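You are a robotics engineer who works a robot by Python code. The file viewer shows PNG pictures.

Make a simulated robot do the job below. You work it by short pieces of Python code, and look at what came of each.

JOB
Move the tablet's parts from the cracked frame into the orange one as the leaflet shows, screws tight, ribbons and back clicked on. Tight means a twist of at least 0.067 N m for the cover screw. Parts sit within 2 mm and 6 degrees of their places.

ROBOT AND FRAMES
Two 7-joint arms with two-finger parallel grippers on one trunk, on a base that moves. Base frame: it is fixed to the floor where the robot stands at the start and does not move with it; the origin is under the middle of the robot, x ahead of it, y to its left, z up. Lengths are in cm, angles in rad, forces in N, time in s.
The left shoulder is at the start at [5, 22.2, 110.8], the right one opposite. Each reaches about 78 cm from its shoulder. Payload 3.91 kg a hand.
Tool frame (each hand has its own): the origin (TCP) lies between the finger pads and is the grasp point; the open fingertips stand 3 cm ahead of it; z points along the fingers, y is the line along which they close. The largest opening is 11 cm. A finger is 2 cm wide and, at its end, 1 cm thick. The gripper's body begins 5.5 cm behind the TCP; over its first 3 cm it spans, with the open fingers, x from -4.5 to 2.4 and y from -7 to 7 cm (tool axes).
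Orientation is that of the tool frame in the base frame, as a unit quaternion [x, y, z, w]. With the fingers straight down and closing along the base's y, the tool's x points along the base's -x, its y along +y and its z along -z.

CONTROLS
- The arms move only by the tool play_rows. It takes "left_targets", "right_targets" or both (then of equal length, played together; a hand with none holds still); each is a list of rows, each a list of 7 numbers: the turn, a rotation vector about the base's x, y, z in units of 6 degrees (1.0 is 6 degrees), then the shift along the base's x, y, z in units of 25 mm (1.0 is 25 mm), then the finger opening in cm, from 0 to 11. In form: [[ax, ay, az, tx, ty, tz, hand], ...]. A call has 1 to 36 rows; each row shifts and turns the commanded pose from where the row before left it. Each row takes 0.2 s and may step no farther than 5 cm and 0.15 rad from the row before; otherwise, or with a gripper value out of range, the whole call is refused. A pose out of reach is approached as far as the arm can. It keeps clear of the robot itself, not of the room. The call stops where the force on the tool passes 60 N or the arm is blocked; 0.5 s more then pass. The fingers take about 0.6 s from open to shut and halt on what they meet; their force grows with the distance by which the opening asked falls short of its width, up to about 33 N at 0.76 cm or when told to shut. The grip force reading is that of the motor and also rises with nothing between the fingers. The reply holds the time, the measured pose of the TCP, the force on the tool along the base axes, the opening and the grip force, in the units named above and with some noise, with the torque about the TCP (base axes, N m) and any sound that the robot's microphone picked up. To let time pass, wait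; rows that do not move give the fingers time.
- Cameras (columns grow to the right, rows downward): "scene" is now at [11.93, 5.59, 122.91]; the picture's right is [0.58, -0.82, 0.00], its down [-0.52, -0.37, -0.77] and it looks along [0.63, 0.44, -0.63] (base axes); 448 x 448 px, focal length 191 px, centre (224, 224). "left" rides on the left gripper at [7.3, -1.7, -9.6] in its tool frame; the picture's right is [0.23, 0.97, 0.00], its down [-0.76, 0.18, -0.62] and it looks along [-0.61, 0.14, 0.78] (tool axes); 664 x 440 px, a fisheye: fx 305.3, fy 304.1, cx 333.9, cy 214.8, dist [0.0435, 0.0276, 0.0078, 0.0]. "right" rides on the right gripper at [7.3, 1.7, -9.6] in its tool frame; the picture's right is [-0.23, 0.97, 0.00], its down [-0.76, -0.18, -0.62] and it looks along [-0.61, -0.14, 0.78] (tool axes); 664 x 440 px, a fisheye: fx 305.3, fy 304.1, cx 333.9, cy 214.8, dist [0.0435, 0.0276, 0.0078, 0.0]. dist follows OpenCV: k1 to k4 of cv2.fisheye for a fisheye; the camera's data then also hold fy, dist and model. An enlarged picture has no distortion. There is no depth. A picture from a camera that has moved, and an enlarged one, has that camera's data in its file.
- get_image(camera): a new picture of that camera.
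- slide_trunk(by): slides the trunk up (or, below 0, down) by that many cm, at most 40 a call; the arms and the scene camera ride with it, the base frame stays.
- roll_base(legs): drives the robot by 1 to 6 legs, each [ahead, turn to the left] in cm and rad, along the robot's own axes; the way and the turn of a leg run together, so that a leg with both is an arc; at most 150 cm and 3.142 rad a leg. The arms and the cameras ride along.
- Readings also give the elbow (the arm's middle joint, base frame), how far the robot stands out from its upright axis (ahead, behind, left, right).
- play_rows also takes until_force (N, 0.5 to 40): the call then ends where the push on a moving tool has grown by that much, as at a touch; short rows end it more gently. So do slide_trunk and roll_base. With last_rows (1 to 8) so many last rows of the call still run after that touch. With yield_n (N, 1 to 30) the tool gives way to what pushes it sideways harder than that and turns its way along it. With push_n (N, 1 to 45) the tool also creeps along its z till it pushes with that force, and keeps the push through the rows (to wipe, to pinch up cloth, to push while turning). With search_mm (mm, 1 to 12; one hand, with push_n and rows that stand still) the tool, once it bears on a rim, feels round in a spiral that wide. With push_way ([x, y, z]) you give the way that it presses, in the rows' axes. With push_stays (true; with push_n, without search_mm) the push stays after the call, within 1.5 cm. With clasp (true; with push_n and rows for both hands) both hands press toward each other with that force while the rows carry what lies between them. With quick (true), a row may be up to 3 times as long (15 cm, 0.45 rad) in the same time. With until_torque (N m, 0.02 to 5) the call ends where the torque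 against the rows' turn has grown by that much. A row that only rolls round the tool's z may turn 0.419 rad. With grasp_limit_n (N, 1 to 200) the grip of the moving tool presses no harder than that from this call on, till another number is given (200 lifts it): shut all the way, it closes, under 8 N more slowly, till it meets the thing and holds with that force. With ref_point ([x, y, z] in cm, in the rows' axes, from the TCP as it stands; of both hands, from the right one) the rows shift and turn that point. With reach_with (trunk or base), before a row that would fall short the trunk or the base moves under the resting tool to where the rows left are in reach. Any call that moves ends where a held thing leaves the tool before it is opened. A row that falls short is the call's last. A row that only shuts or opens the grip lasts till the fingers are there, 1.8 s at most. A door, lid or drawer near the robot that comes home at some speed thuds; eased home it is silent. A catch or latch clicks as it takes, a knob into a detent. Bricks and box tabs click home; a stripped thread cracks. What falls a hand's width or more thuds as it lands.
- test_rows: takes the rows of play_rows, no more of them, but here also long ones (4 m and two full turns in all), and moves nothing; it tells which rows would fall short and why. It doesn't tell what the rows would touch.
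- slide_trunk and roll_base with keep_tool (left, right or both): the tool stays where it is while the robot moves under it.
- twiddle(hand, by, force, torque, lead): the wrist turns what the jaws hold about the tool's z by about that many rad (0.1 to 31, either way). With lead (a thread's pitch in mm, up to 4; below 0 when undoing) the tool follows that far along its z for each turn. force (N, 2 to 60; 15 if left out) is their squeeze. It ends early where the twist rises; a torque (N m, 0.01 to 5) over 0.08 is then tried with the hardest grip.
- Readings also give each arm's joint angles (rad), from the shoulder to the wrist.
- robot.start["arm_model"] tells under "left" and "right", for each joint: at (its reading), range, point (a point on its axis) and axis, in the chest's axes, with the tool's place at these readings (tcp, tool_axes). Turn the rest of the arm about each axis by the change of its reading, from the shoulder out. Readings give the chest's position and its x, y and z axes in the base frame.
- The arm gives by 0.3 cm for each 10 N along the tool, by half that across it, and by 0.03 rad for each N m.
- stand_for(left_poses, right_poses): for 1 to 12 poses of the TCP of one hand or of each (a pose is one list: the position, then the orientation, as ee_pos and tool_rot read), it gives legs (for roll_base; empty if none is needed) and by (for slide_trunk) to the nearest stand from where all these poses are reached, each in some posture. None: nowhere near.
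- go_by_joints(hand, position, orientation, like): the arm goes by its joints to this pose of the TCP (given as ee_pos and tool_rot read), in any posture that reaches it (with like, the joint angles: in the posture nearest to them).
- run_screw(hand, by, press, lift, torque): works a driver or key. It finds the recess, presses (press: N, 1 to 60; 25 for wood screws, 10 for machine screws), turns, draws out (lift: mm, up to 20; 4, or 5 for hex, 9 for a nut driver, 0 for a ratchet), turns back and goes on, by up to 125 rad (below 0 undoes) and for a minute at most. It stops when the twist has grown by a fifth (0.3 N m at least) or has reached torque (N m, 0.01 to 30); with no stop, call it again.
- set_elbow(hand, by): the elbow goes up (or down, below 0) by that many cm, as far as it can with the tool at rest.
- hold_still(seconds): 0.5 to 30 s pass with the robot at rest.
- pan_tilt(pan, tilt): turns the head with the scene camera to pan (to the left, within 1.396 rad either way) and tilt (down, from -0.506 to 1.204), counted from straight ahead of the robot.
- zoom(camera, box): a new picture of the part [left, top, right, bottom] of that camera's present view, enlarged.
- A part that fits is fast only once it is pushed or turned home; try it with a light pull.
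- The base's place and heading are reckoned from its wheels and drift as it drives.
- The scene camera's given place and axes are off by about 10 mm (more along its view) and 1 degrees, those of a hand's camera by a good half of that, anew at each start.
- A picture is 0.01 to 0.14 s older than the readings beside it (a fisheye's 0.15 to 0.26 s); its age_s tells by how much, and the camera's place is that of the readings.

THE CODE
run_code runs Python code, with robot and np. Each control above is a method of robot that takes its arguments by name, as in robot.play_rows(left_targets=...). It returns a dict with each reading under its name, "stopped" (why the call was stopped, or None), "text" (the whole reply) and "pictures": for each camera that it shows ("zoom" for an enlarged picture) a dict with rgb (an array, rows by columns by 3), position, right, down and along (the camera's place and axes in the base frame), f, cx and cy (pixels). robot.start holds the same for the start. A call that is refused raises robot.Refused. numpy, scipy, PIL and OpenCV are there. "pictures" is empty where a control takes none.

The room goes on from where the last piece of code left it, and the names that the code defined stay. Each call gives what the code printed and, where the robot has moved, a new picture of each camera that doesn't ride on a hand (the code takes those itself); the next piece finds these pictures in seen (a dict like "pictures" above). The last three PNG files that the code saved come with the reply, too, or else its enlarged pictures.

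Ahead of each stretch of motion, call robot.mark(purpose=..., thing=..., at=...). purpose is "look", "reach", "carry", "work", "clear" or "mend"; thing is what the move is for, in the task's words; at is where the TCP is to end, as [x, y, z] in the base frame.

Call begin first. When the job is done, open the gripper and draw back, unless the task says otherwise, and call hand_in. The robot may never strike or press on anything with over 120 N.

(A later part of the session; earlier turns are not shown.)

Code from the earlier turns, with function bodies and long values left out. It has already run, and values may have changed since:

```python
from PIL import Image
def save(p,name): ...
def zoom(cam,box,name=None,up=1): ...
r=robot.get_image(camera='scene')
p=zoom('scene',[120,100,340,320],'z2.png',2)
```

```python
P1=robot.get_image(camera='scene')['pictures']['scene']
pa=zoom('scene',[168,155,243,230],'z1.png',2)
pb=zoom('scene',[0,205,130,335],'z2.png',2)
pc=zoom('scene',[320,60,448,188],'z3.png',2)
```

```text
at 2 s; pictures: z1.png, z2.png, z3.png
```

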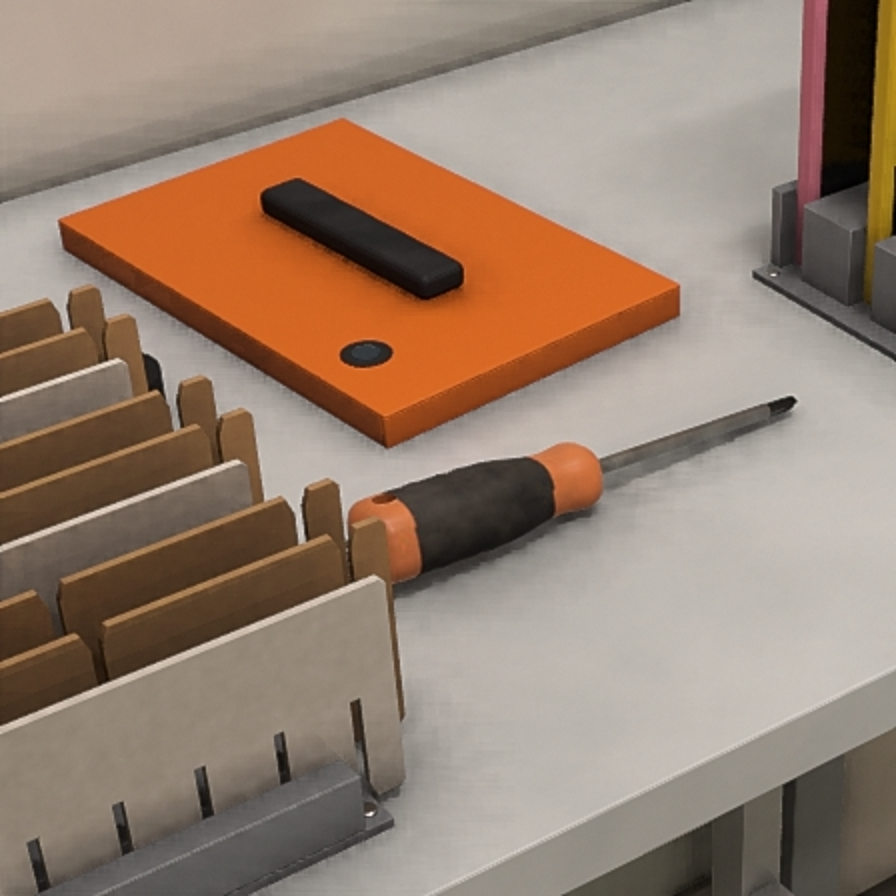

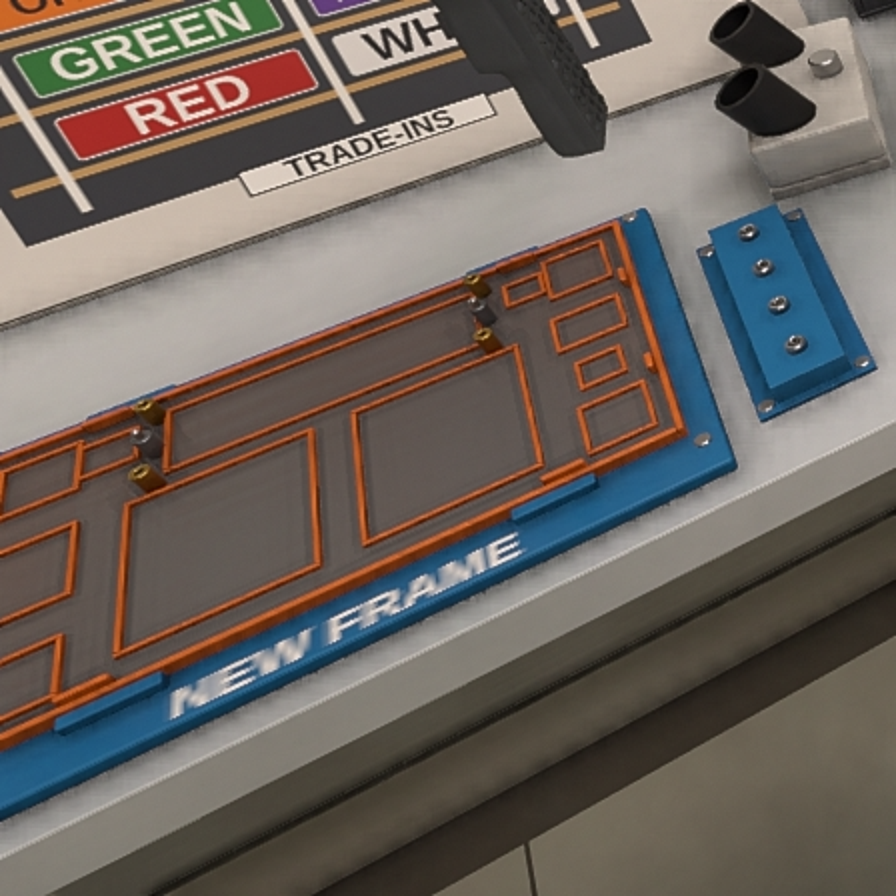

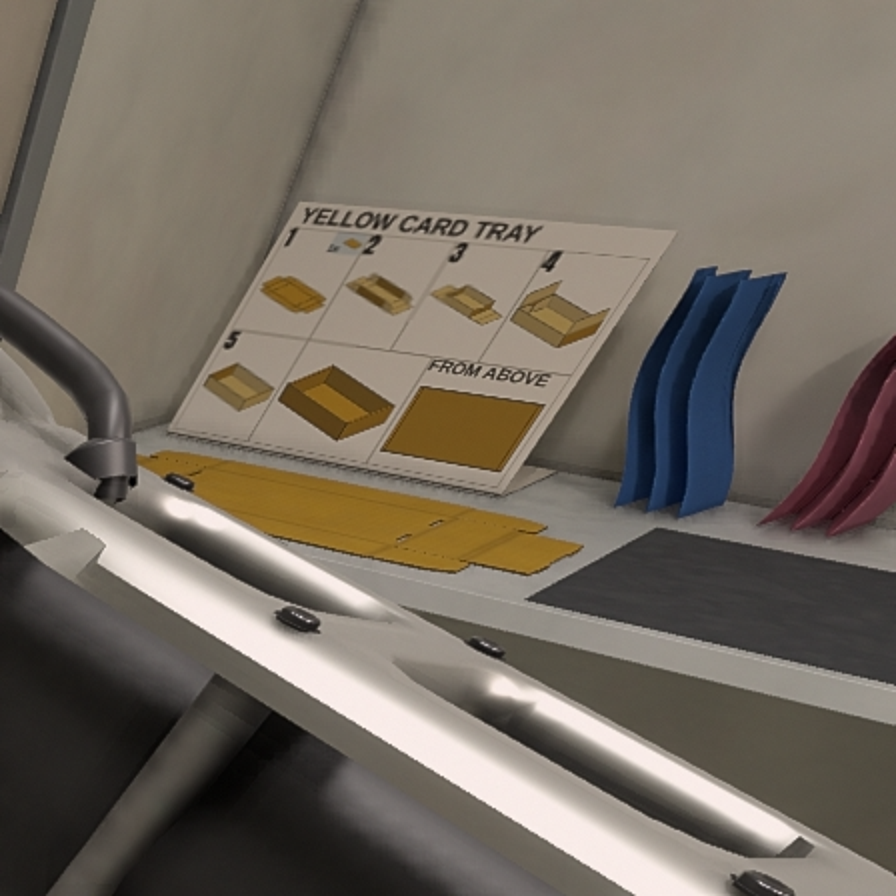

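```python
import cv2
from scipy.spatial.transform import Rotation as Rot
np.set_printoptions(precision=3,suppress=True,linewidth=160)
def camR(p):
    M=np.array([p['right'],p['down'],p['along']],float).T
    U,_,Vt=np.linalg.svd(M); return U@Vt
def ray(p,u,v):
    if p.get('model')=='fisheye':
        x=(u-p['cx'])/p['f']; y=(v-p['cy'])/p['fy']; rd=np.hypot(x,y); k=p['dist']; th=rd
        for _ in range(20): th=rd/(1+k[0]*th**2+k[1]*th**4+k[2]*th**6+k[3]*th**8)
        d=np.array([np.sin(th)*x/max(rd,1e-9),np.sin(th)*y/max(rd,1e-9),np.cos(th)])
    else:
        d=np.array([(u-p['cx'])/p['f'],(v-p['cy'])/p['f'],1.0])
    d=camR(p)@d
    return np.array(p['position'],float),d/np.linalg.norm(d)
def proj(p,X):
    X=np.asarray(X,float); c=(X-np.array(p['position']))@camR(p)
    if p.get('model')=='fisheye':
        r=np.hypot(c[...,0],c[...,1]); th=np.arctan2(r,c[...,2]); k=p['dist']
        rd=th*(1+k[0]*th**2+k[1]*th**4+k[2]*th**6+k[3]*th**8); s=rd/np.maximum(r,1e-9)
        return np.stack([p['cx']+p['f']*s*c[...,0],p['cy']+p['fy']*s*c[...,1]],-1)
    return np.stack([p['cx']+p['f']*c[...,0]/c[...,2],p['cy']+p['f']*c[...,1]/c[...,2]],-1)
def onz(p,u,v,z):
    o,d=ray(p,u,v); return o+d*(z-o[2])/d[2]
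def tri(rays):
    A=np.zeros((3,3));b=np.zeros(3)
    for o,d in rays:
        M=np.eye(3)-np.outer(d,d);A+=M;b+=M@o
    X=np.linalg.solve(A,b)
    return X,[float(np.linalg.norm(np.cross(X-o,d))) for o,d in rays]
S0=robot.start['pictures']['scene']
L0=zoom('left',[260,140,440,280])
R0=zoom('right',[370,130,490,280])
def s0(u,v,box): 
    w=box[2]-box[0]; return ray(S0,box[0]+u/896*w,box[1]+v/896*w)
bx=[150,170,230,250]
for a,b in [((1170,460),(73,457)),((119.5,424),(670,627)),((167,946),(870,366))]:
    print(tri([ray(L0,a[0]/2,a[1]/2),s0(*b,bx)]))
bx=[210,180,320,290]
for a,b,c in [((768,168),(617,551),(702,440)),((915,892),(680,310),(629,217)),((532,404),(746,531),(796,343)),((640,780),(770,395),(749,232)),((379,335),(788,594),(863,362)),((614,251),(682,564),(766,407))]:
    print(tri([ray(R0,a[0]/2,a[1]/2),s0(*b,bx),ray(pb,c[0]/2,c[1]/2)]))
```

```text
(array([48.347, 64.805, 77.593]), [0.2014038908670397, 0.2014038908670509])
(array([52.857, 40.66 , 77.984]), [0.1067211560988051, 0.10672115609880223])
(array([69.114, 43.817, 78.33 ]), [0.12936500080888824, 0.12936500080891777])
(array([59.741, 13.567, 76.232]), [0.4290729525278457, 0.6253442345593203, 0.24225507185346606])
(array([78.053, 17.224, 75.326]), [0.6884657886626692, 0.7093726273305697, 0.03656669058357952])
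(array([62.729,  9.401, 77.294]), [0.5005844207944209, 0.7213202700747242, 0.26881980134310063])
(array([72.124, 11.229, 76.886]), [0.645993909351203, 0.7913785842287063, 0.1636981202294263])
(array([61.345,  7.037, 76.288]), [0.44592342451577827, 0.7152111102717981, 0.2988746227074518])
(array([60.882, 11.149, 75.894]), [0.455780255118212, 0.6679568159941921, 0.23647281951062227])
at 2 s; pictures: 027_zoom.png, 028_zoom.png
```

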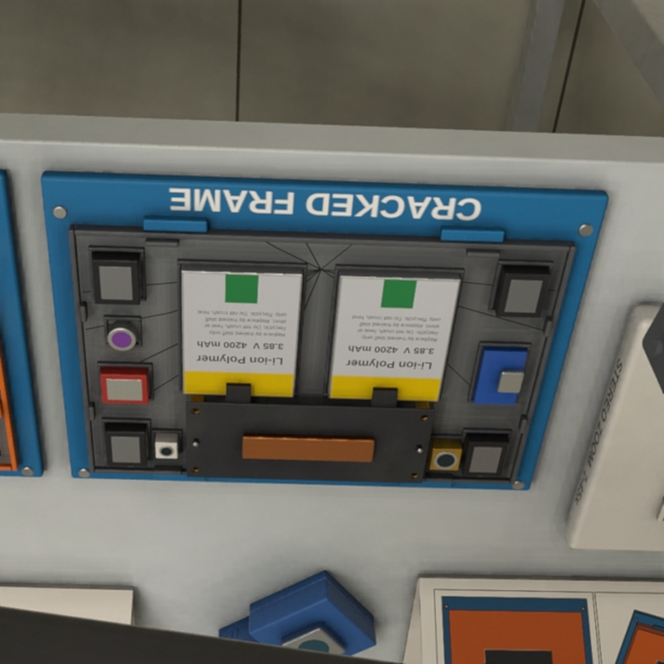

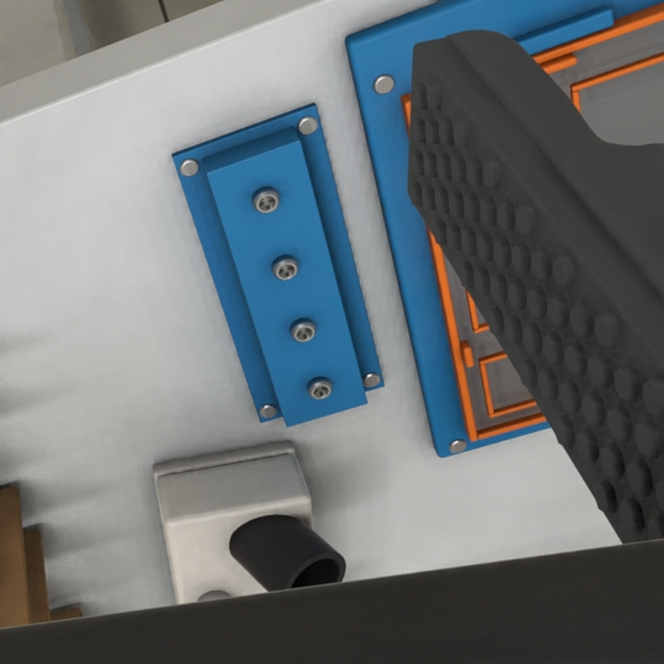

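```python
def ortho(p,z,c,ang,w,h,s,grid=None):
    # top-down picture: up = direction ang, centre c, w x h cm, s px/cm
    ex=np.array([np.cos(ang),np.sin(ang)]); ey=np.array([-np.sin(ang),np.cos(ang)])
    W,H=int(w*s),int(h*s)
    uu,vv=np.meshgrid((np.arange(W)-W/2)/s,(np.arange(H)-H/2)/s)
    X=np.zeros((H,W,3)); X[...,:2]=np.array(c[:2])+(-vv)[...,None]*ex+(-uu)[...,None]*ey; X[...,2]=z
    q=proj(p,X).astype(np.float32)
    cz=((X-np.array(p['position']))@camR(p))[...,2]; q[cz<=0]=-10
    im=cv2.remap(np.asarray(p['rgb']).astype(np.uint8),q[...,0]-PIXOFF,q[...,1]-PIXOFF,cv2.INTER_CUBIC)
    return im
PIXOFF=0.0
def gridon(im,c,w,h,s,step=10):
    im=im.copy(); H,W=im.shape[:2]
    for x in np.arange(np.ceil((c[0]-h/2)/step)*step,c[0]+h/2,step):
        v=int(round(H/2-(x-c[0])*s)); cv2.line(im,(0,v),(W,v),(255,255,0),1); cv2.putText(im,'%g'%x,(2,v-2),0,0.45,(255,0,0),1)
    for y in np.arange(np.ceil((c[1]-w/2)/step)*step,c[1]+w/2,step):
        u=int(round(W/2-(y-c[1])*s)); cv2.line(im,(u,0),(u,H),(255,255,0),1); cv2.putText(im,'%g'%y,(u+2,12),0,0.45,(255,0,0),1)
    return im
c=[75,45]; Image.fromarray(gridon(ortho(S0,76,c,0,130,90,10),c,130,90,10)).save('z1.png')
pw=zoom('scene',[60,110,310,360])
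c=[85,-30]; Image.fromarray(gridon(ortho(pw,76,c,0,130,90,10),c,130,90,10)).save('z2.png')
```

```text
at 2 s; pictures: z1.png, z2.png
```

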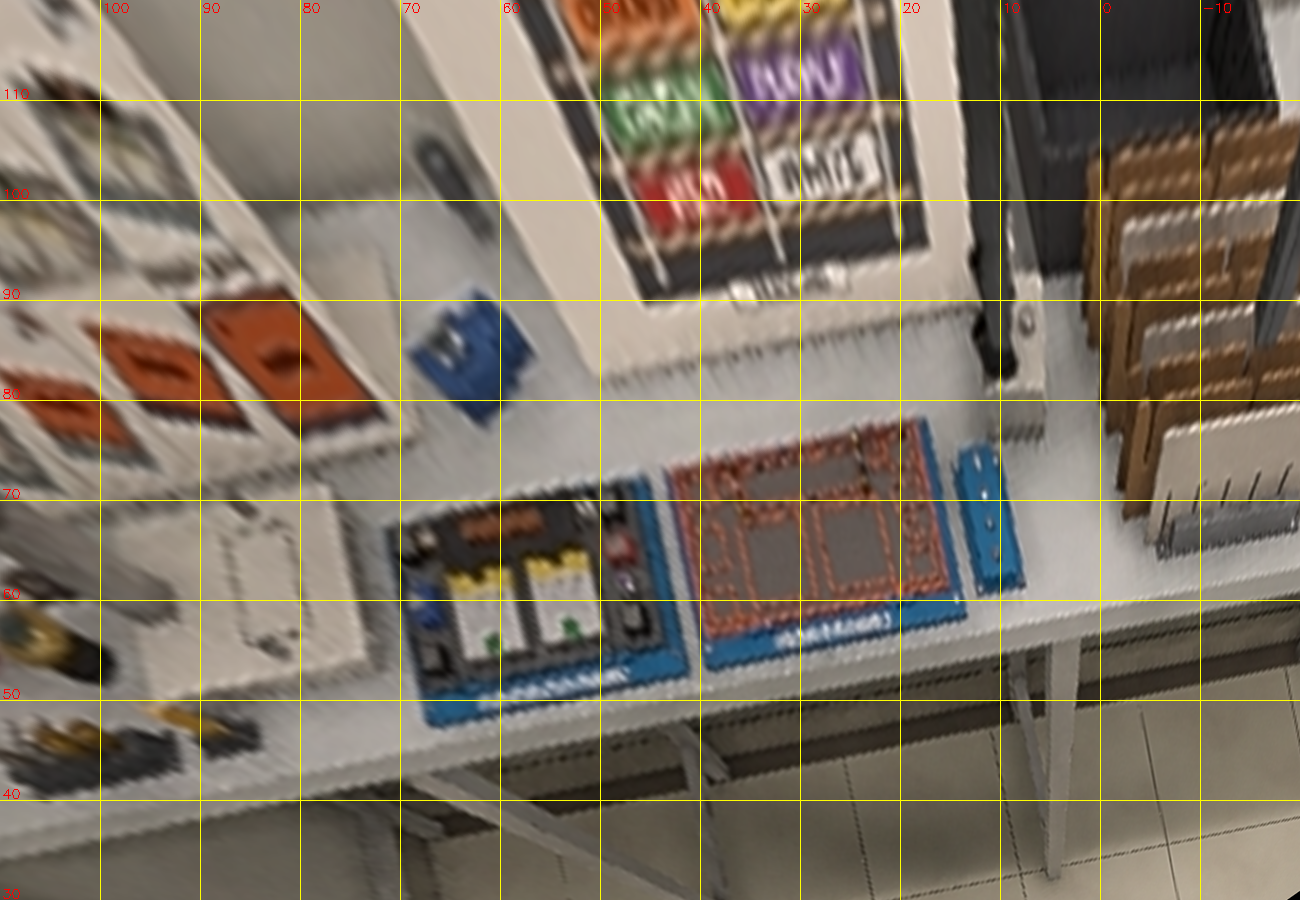

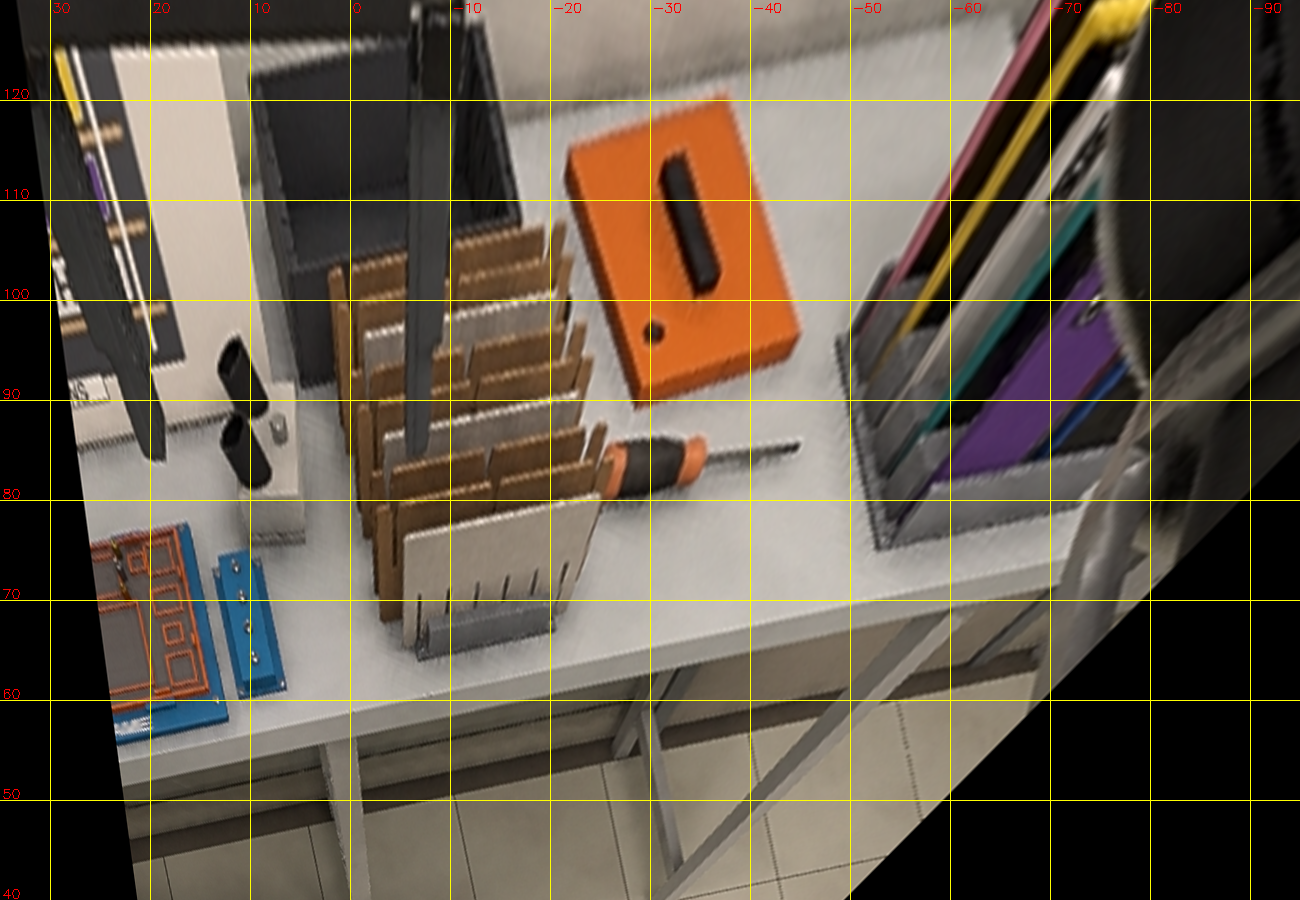

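```python
TH=np.radians(11.2)
def AL(X): return np.array([np.cos(TH)*X[0]+np.sin(TH)*X[1],-np.sin(TH)*X[0]+np.cos(TH)*X[1],*X[2:]])
for nm,p,u,v,z in [('legR S0',S0,282,342,0),('legR P1',P1,176,335,0),('legL S0',S0,168,292,0),('leg far R',P1,265,270,0),('wheelL',S0,215,395,10),('wheelL',S0,215,395,16),('wheelR',P1,243,393,10),('wheelR',P1,243,393,16)]:
    X=onz(p,u,v,z); print(nm,X,AL(X))
p=zoom('scene',[150,300,448,448],'z1.png',2)
```

```text
legR S0 [65.56   2.254 -0.   ] [ 64.749 -10.522  -0.   ]
legR P1 [64.809  2.168  0.   ] [ 63.996 -10.461   0.   ]
legL S0 [49.431 80.452  0.   ] [64.116 69.319  0.   ]
leg far R [ 80.432 -72.318   0.   ] [ 64.853 -86.563   0.   ]
wheelL [23.763 18.823 10.   ] [26.967 13.849 10.   ]
wheelL [23.134 18.12  16.   ] [26.213 13.282 16.   ]
wheelR [ 24.061 -19.132  10.   ] [ 19.887 -23.441  10.   ]
wheelR [ 23.456 -18.337  16.   ] [ 19.448 -22.544  16.   ]
at 2 s; pictures: z1.png
```

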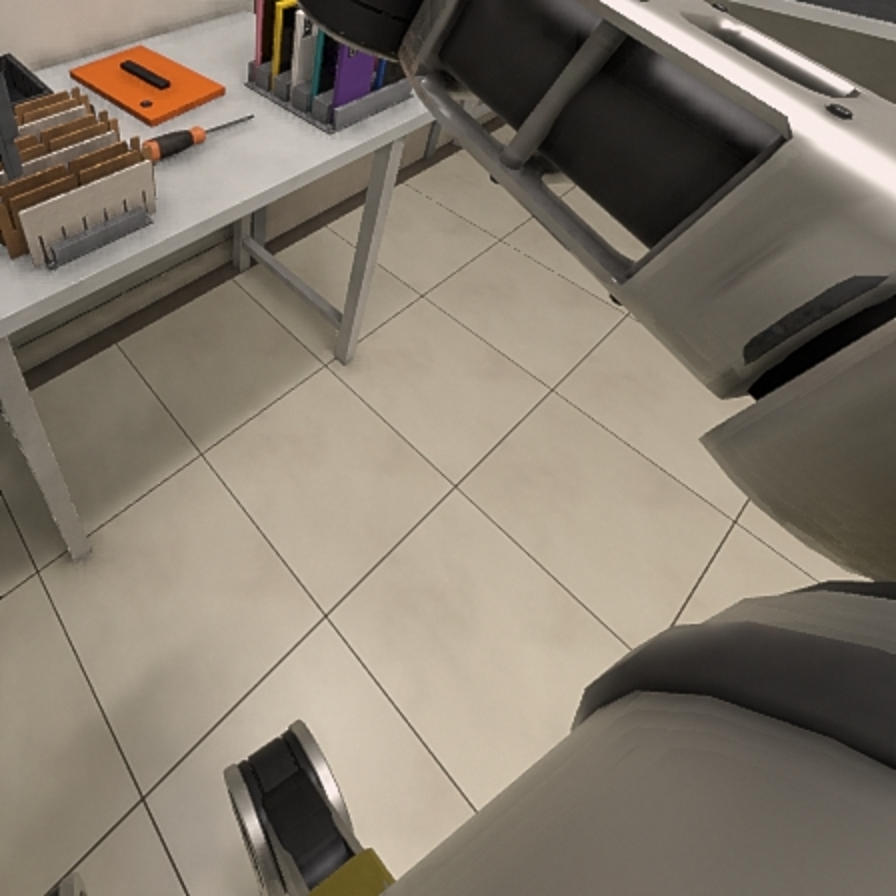

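```python
from scipy.optimize import least_squares
AM=robot.start['arm_model']
def fk(hand,q):
    m=AM[hand]; R=np.eye(3); t=np.zeros(3); pts=[]
    for i in range(7):
        a=np.array(m['axis'][i]); a=a/np.linalg.norm(a); p=np.array(m['point'][i])
        pts.append(R@p+t)
        Ri=Rot.from_rotvec(a*(q[i]-m['at'][i])).as_matrix()
        t=t+R@(p-Ri@p); R=R@Ri
    return R@np.array(m['tcp'])+t, R@np.array(m['tool_axes']).T, pts
def ik(hand,pos,Rm,q0=None):
    m=AM[hand]; lo=np.array(m['range'])[:,0]+0.05; hi=np.array(m['range'])[:,1]-0.05
    q0=np.clip(np.array(m['at'] if q0 is None else q0),lo+1e-3,hi-1e-3)
    def f(q):
        p,R,_=fk(hand,q); return np.r_[p-pos,20*Rot.from_matrix(R@Rm.T).as_rotvec(),0.05*(q-q0)]
    s=least_squares(f,q0,bounds=(lo,hi)); return s.x,np.linalg.norm(s.fun[:6])
RD=np.diag([-1.,1,-1])
def Rz(a): return Rot.from_rotvec([0,0,a]).as_matrix()
def Ry(a): return Rot.from_rotvec([0,a,0]).as_matrix()
def Rx(a): return Rot.from_rotvec([a,0,0]).as_matrix()
for A0,L0 in [(35,-3.4)]:
  for hand,nm,A,L,z,yaws in [('left','farleft',77,54,80,(0,90,-90)),('left','nearleft',64,54,80,(0,90,-90)),('left','new near',64,24,80,(0,90,-90)),('left','new near r',64,5,80,(0,90,-90)),('left','holder',64,-3,81,(0,90,-90)),('left','screw',75,8,96,(0,90,-90)),('right','driver',74,-43,80,(90,-90)),('right','back',94,-52,81,(0,4,180)),('right','back',91,-52,81,(0,4,180)),('right','backplace',70,15,82,(-90,90))]:
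    for yw in yaws:
        q,e=ik(hand,np.array([A-A0,L-L0,z-110.9]),Rz(np.radians(yw))@RD); print(hand,nm,yw,q.round(2),round(e,2))
print(onz(P1,190,447,0),onz(P1,190,447,20),onz(P1,215,447,20))
```

```text
left farleft 0 [ 0.63  1.12 -0.5   1.07  1.17 -1.54 -0.25] 0.0
left farleft 90 [ 0.59  1.09 -0.42  1.07  1.11 -1.57  1.31] 0.0
left farleft -90 [ 0.65  1.14 -0.57  1.07  1.21 -1.52 -1.81] 0.0
left nearleft 0 [-0.03  1.8  -0.66  1.57  1.86 -0.9  -0.18] 0.0
left nearleft 90 [-0.14  1.84 -0.6   1.57  1.92 -0.86  1.37] 0.0
left nearleft -90 [-0.65  1.24  0.55  1.57  1.31 -1.45 -1.74] 0.0
left new near 0 [ 0.16  1.09 -0.49  2.31  1.03 -1.68  0.87] 0.0
left new near 90 [ 0.05  0.94 -0.31  2.31  0.94 -1.82  2.34] 0.0
left new near -90 [ 0.26  1.16 -0.61  2.31  1.06 -1.61 -0.66] 0.0
left new near r 0 [-1.1   2.52  0.68  2.37  1.39 -0.71  1.64] 6.9
left new near r 90 [ 0.62  0.49 -1.07  2.2   0.84 -1.96  2.92] 0.0
left new near r -90 [-1.1   2.52  0.68  2.37  1.39 -0.71  0.07] 6.9
left holder 0 [-1.1   2.52  0.81  2.38  1.47 -0.68  1.65] 11.88
left holder 90 [-1.1   2.52  0.8   2.3   1.68 -0.66  2.95] 12.17
left holder -90 [-1.1   2.52  0.81  2.38  1.47 -0.68  0.08] 11.88
left screw 0 [-1.1   2.52  1.16  1.96  1.88 -1.29  1.21] 0.93
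left screw 90 [-1.1   2.52  1.16  1.96  1.88 -1.29  2.78] 0.92
left screw -90 [-1.1   2.52  1.16  1.96  1.88 -1.29 -0.36] 0.93
right driver 90 [ 1.78  1.07 -2.52  2.11 -2.42  1.04 -2.95] 13.02
right driver -90 [ 1.27  1.32 -1.61  1.78 -1.72  1.26 -1.09] 0.0
right back 0 [ 1.45  0.8  -1.79  0.83 -1.57  1.18 -2.95] 5.36
right back 4 [ 1.48  0.82 -1.86  0.88 -1.57  1.14 -2.95] 6.03
right back 180 [ 1.35  0.51 -1.32  0.14 -1.74  1.34 -0.38] 1.75
right back 0 [ 1.45  0.88 -1.79  0.93 -1.57  1.21 -2.95] 4.19
right back 4 [ 1.49  0.9  -1.86  0.99 -1.57  1.17 -2.95] 4.92
right back 180 [ 1.34  0.62 -1.43  0.32 -1.63  1.39 -0.31] 0.0
right backplace -90 [ 1.23 -0.35 -1.55  1.14 -1.92  1.56 -0.08] 0.0
right backplace 90 [ 1.56 -0.35 -1.91  1.31 -1.58  1.22 -2.95] 2.79
[19.878  8.132  0.   ] [18.708  6.124 20.   ] [14.9   -1.766 20.   ]
at 2 s; pictures: none, as the robot has not moved
```

```python
rng=np.random.default_rng(0)
def iks(hand,pos,Rm,n=25):
    m=AM[hand]; rg=np.array(m['range']); out=[]
    for i in range(n):
        q,e=ik(hand,pos,Rm,rg[:,0]+rng.random(7)*(rg[:,1]-rg[:,0]))
        if e<0.1: out.append((float(np.min(np.minimum(q-rg[:,0],rg[:,1]-q))),q))
    out.sort(key=lambda t:-t[0]); return out
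def BX(A,L,z): return np.array([np.cos(TH)*A-np.sin(TH)*L,np.sin(TH)*A+np.cos(TH)*L,z])
def pose(A,L,z,yw): return [*map(float,BX(A,L,z)),*map(float,Rot.from_matrix(Rz(TH+np.radians(yw))@RD).as_quat())]
LP=[pose(77,54,80,-90),pose(64,54,80,0),pose(64,24,80,0),pose(64,5,80,0),pose(64,-3,81,0),pose(75,8,96,0),pose(75,22,96,0)]
RP=[pose(74,-41,80,-90),pose(94,-52,81,180),pose(70,15,82,90)]
print(robot.stand_for(left_poses=LP)['text'])
print(robot.stand_for(left_poses=LP,right_poses=RP)['text'])
A0,L0=35,-3.4
for hand,nm,A,L,z,yaws in [('left','new near r',64,5,80,(0,-90)),('left','holder',64,-3,81,(0,-90)),('left','screw',75,8,96,(0,-90))]:
    for yw in yaws:
        o=iks(hand,np.array([A-A0,L-L0,z-110.9]),Rz(np.radians(yw))@RD,15)
        print(nm,yw,[(round(a,2),b.round(2).tolist()) for a,b in o[:3]])
```

```text
legs: [[0.0, 0.464], [33.54, 0.0], [0.0, -0.464]]
by: -10.0
legs: None
by: None
new near r 0 [(0.31, [1.04, 0.59, -1.5, 2.2, -2.06, 1.64, -1.57]), (0.31, [1.74, 0.4, -2.21, 2.2, -1.79, 1.02, -1.33]), (0.3, [0.95, 0.58, -1.4, 2.2, 1.04, -1.71, 1.53])]
new near r -90 [(0.22, [0.84, 0.56, -1.3, 2.2, 0.99, -1.79, -0.09]), (0.05, [0.62, 0.49, -1.07, 2.2, 0.84, -1.96, -0.22]), (0.05, [1.59, 0.49, -2.05, 2.2, -1.85, 1.18, -2.95])]
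holder 0 [(0.48, [1.32, 0.29, -1.73, 2.03, 1.25, -1.48, 1.78]), (0.48, [1.47, 0.25, -1.87, 2.03, 1.33, -1.33, 1.82]), (0.38, [1.82, 0.08, -2.18, 2.03, -1.6, 0.94, -1.26])]
holder -90 [(0.09, [1.38, 0.28, -1.79, 2.03, -1.86, 1.42, -2.91]), (0.05, [2.16, -0.24, -2.47, 2.03, -1.21, 0.46, -2.95]), (0.05, [0.77, 0.24, -1.23, 2.03, 0.88, -1.96, -0.05])]
screw 0 [(0.48, [1.78, 0.64, -1.68, 1.92, -1.41, 1.53, -1.87]), (0.46, [1.76, 0.64, -1.66, 1.92, 1.72, -1.54, 1.27]), (0.33, [2.24, 0.47, -2.24, 1.92, -1.08, 1.12, -2.01])]
screw -90 [(0.54, [2.06, 0.57, -2.02, 1.92, 1.91, -1.28, -0.36]), (0.36, [2.21, 0.49, -2.2, 1.92, 2.04, -1.15, -0.43]), (0.2, [2.34, 0.39, -2.37, 1.92, -0.96, 1.01, 2.63])]
at 2 s; pictures: scene
```

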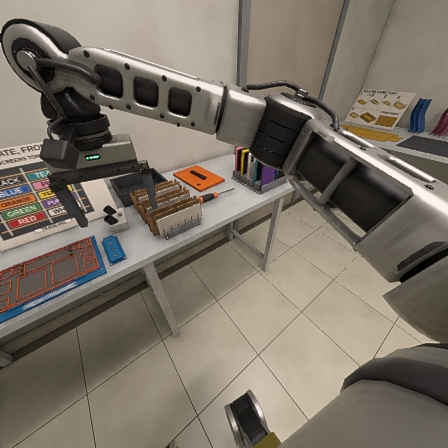

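```python
robot.mark(purpose='reach',thing='tablet parts in the cracked frame',at=[55.9,54.4,111.0])
r=robot.roll_base(legs=[[33.0,0.195]]); print(r['text'])
r=robot.pan_tilt(pan=0.62,tilt=0.92)
ST=r
for h in ('left','right'):
    rr=robot.get_image(camera=h); save(rr['pictures'][h],h+'.png')
```

```text
clock: 4.2
left_ee_pos: [55.53, 54.86, 111.14]
left_tool_rot: [-0.105, 0.994, 0.0, 0.001]
left_wrist_force: [0.6, -0.2, 0.3]
left_torque: [-0.05, 0.03, -0.01]
left_opening: 10.98
left_grasp_force: 0.0
left_joint angles: [0.176, 1.988, 0.112, 1.73, 2.033, -1.778, 0.195]
left_elbow: [27.41, 52.63, 122.96]
right_ee_pos: [78.08, 13.31, 104.25]
right_tool_rot: [-0.104, 0.995, 0.0, 0.0]
right_wrist_force: [0.3, 0.1, -0.3]
right_torque: [-0.01, -0.04, 0.01]
right_opening: 11.02
right_grasp_force: 0.1
right_joint angles: [1.709, 0.147, -1.342, 1.325, -1.496, 1.845, -1.937]
right_elbow: [71.82, -13.69, 115.3]
trunk travel left (down, up): [-35.0, 13.2]
robot x, y, heading: [32.73, 3.46, 0.212]
stands out: [50.7, 29.3, 55.8, 31.2]
chest position: [32.96, 3.47, 110.91]
chest axes: [[0.9786, 0.2056, -0.0002], [-0.2056, 0.9786, 0.0], [0.0001, 0.0001, 1.0]]
head pan, tilt: [-0.45, 0.698]
at 6 s; pictures: scene, left.png, right.png
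```

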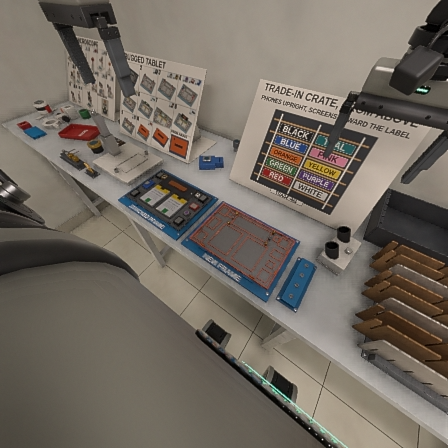

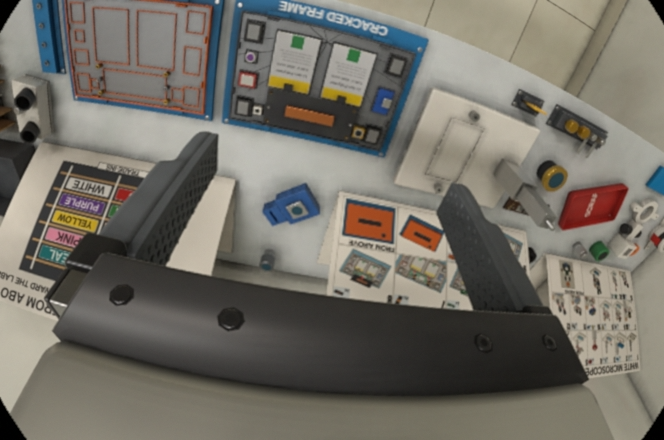

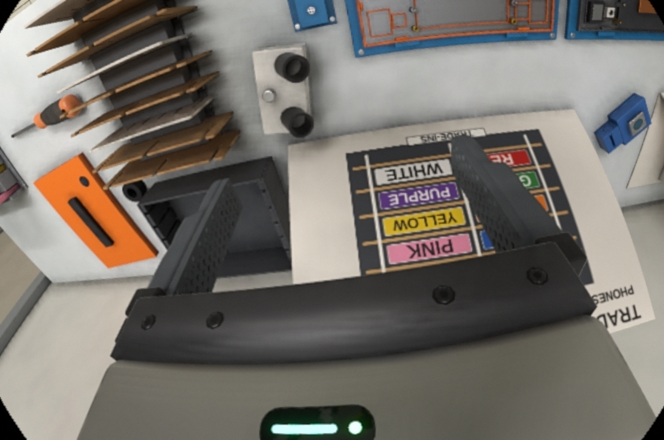

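```python
S1=robot.get_image(camera='scene')['pictures']['scene']
p=zoom('scene',[112,52,212,152+10],'z1.png',2.5)
p=zoom('scene',[115,95,175,155],'z2.png',2.5)
p=zoom('left',[320,185,450,315],'z3.png',1.7)
```

```text
at 6 s; pictures: z1.png, z2.png, z3.png
```

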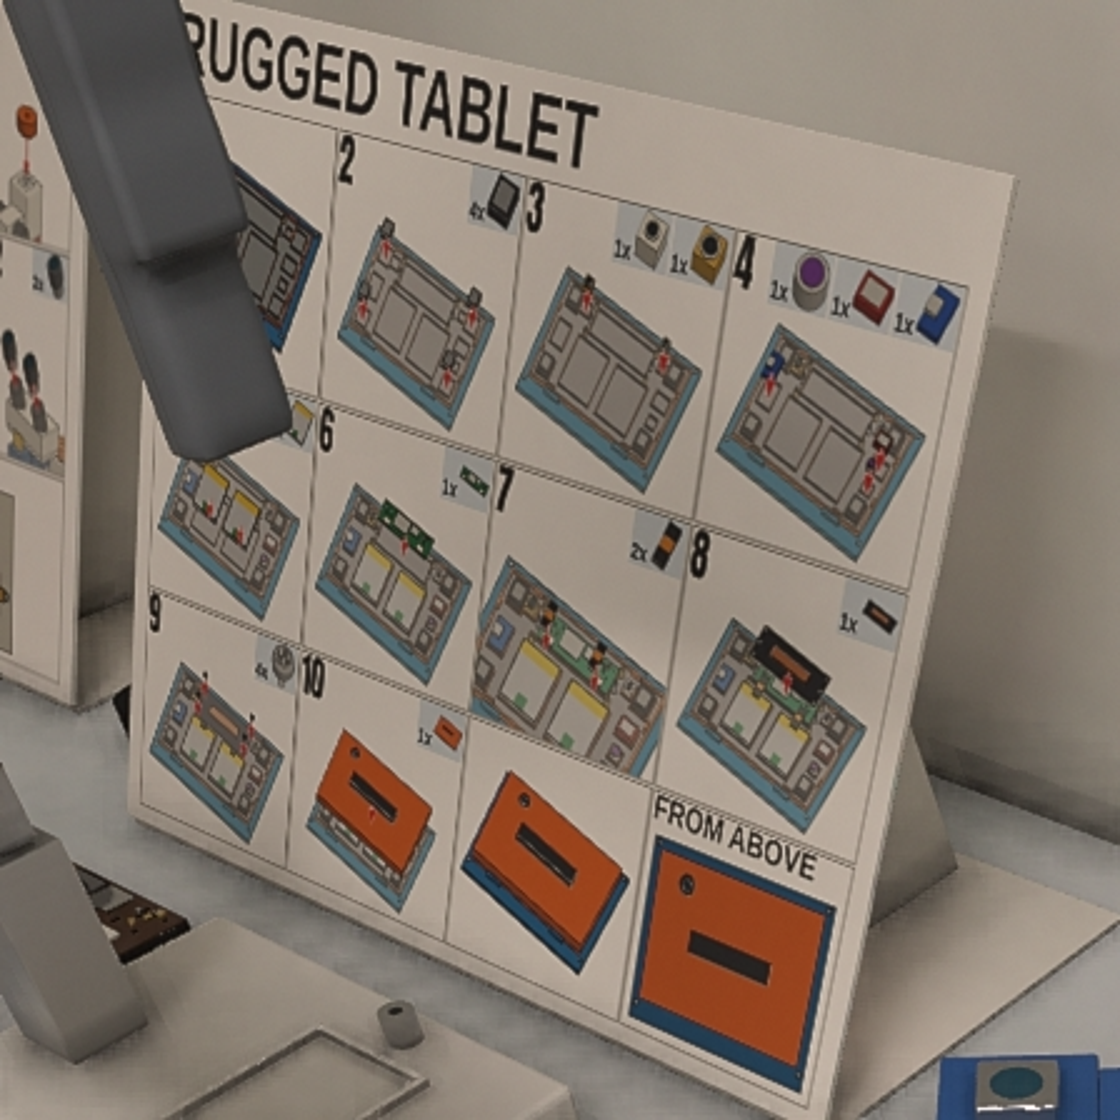

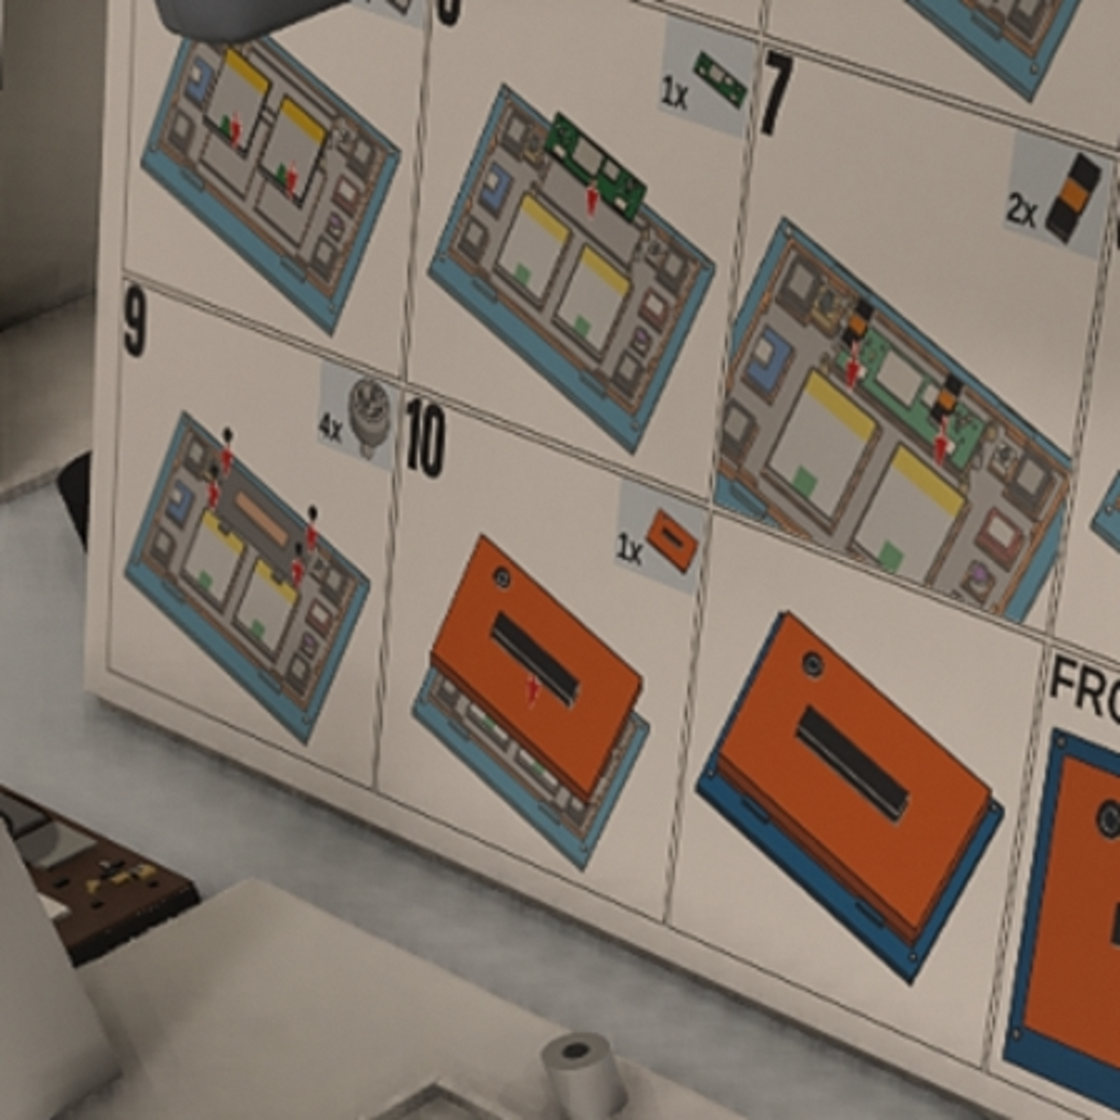

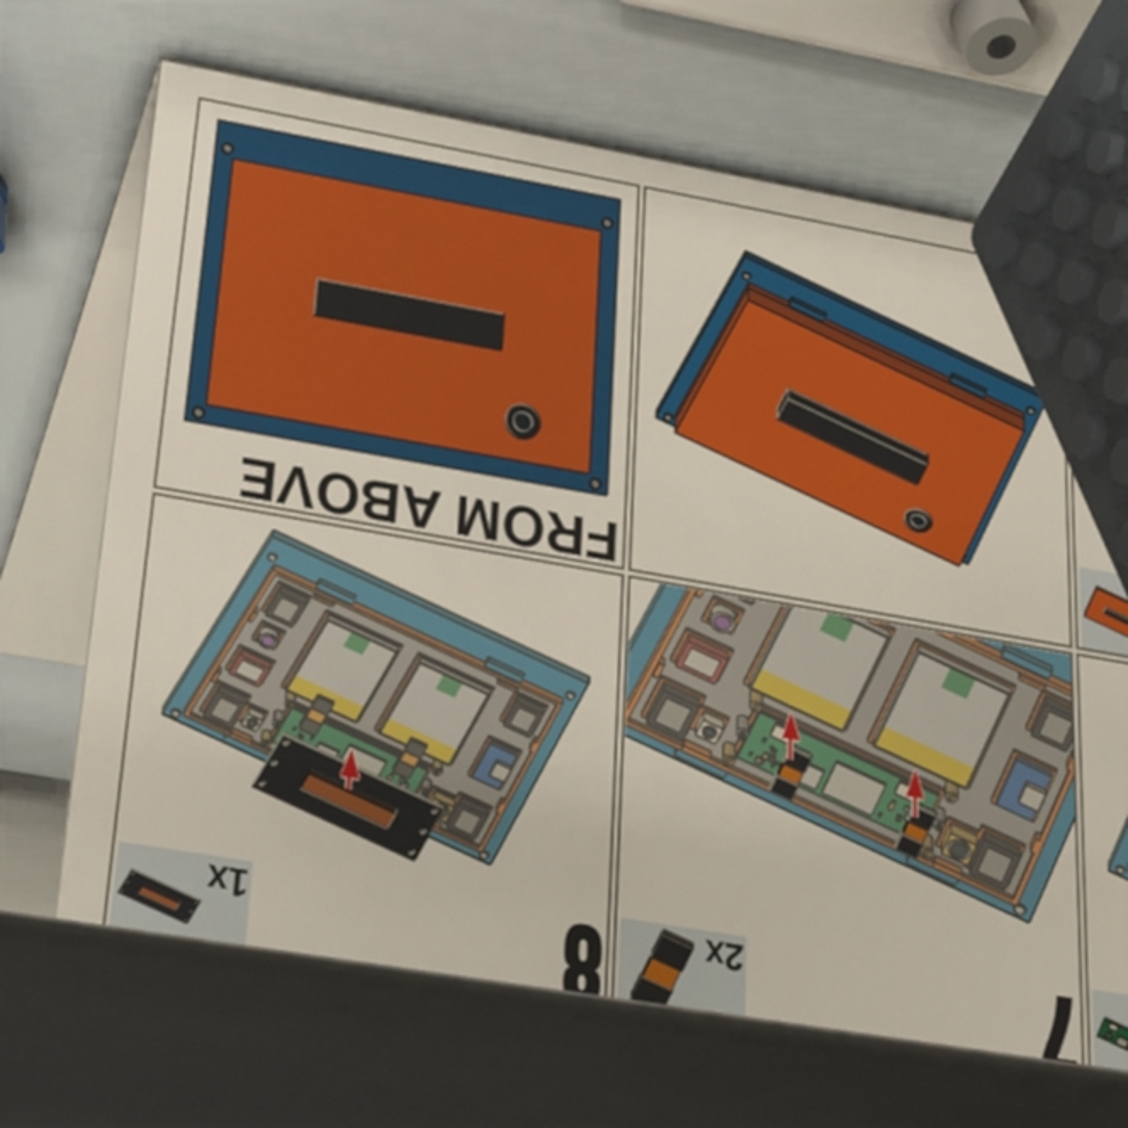

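```python
VIEWS={}
VIEWS['L1a']=zoom('left',[215,0,435,165],'z1.png',2)
VIEWS['L1b']=zoom('left',[30,0,230,130],'z2.png',2)
VIEWS['S1a']=zoom('scene',[115,155,225,265],'z3.png',2.5)
VIEWS['S1b']=zoom('scene',[180,190,320,330])
for k,p in VIEWS.items(): print(k,{a:b for a,b in p.items() if a!='rgb'},p['rgb'].shape)
```

```text
L1a {'position': array([ 48.72,  51.82, 120.58]), 'right': array([-0.423,  0.906,  0.   ]), 'down': array([0.708, 0.33 , 0.625]), 'along': array([ 0.566,  0.264, -0.781]), 'f': 760.2, 'cx': 360.9, 'cy': 721.7, 'age_s': 0.2} (664, 664, 3)
L1b {'position': array([ 48.72,  51.82, 120.58]), 'right': array([-0.423,  0.906,  0.   ]), 'down': array([0.708, 0.33 , 0.625]), 'along': array([ 0.566,  0.264, -0.781]), 'f': 531.2, 'cx': 855.1, 'cy': 713.8, 'age_s': 0.2} (664, 664, 3)
S1a {'position': array([ 42.58,  10.39, 120.82]), 'right': array([ 0.735, -0.678,  0.   ]), 'down': array([-0.539, -0.585, -0.607]), 'along': array([ 0.411,  0.446, -0.795]), 'f': 776.5, 'cx': 443.9, 'cy': 281.0, 'age_s': 0.065} (448, 448, 3)
S1b {'position': array([ 42.58,  10.39, 120.82]), 'right': array([ 0.735, -0.678,  0.   ]), 'down': array([-0.539, -0.585, -0.607]), 'along': array([ 0.411,  0.446, -0.795]), 'f': 610.1, 'cx': 140.8, 'cy': 108.8, 'age_s': 0.065} (448, 448, 3)
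at 6 s; pictures: z1.png, z2.png, z3.png
```

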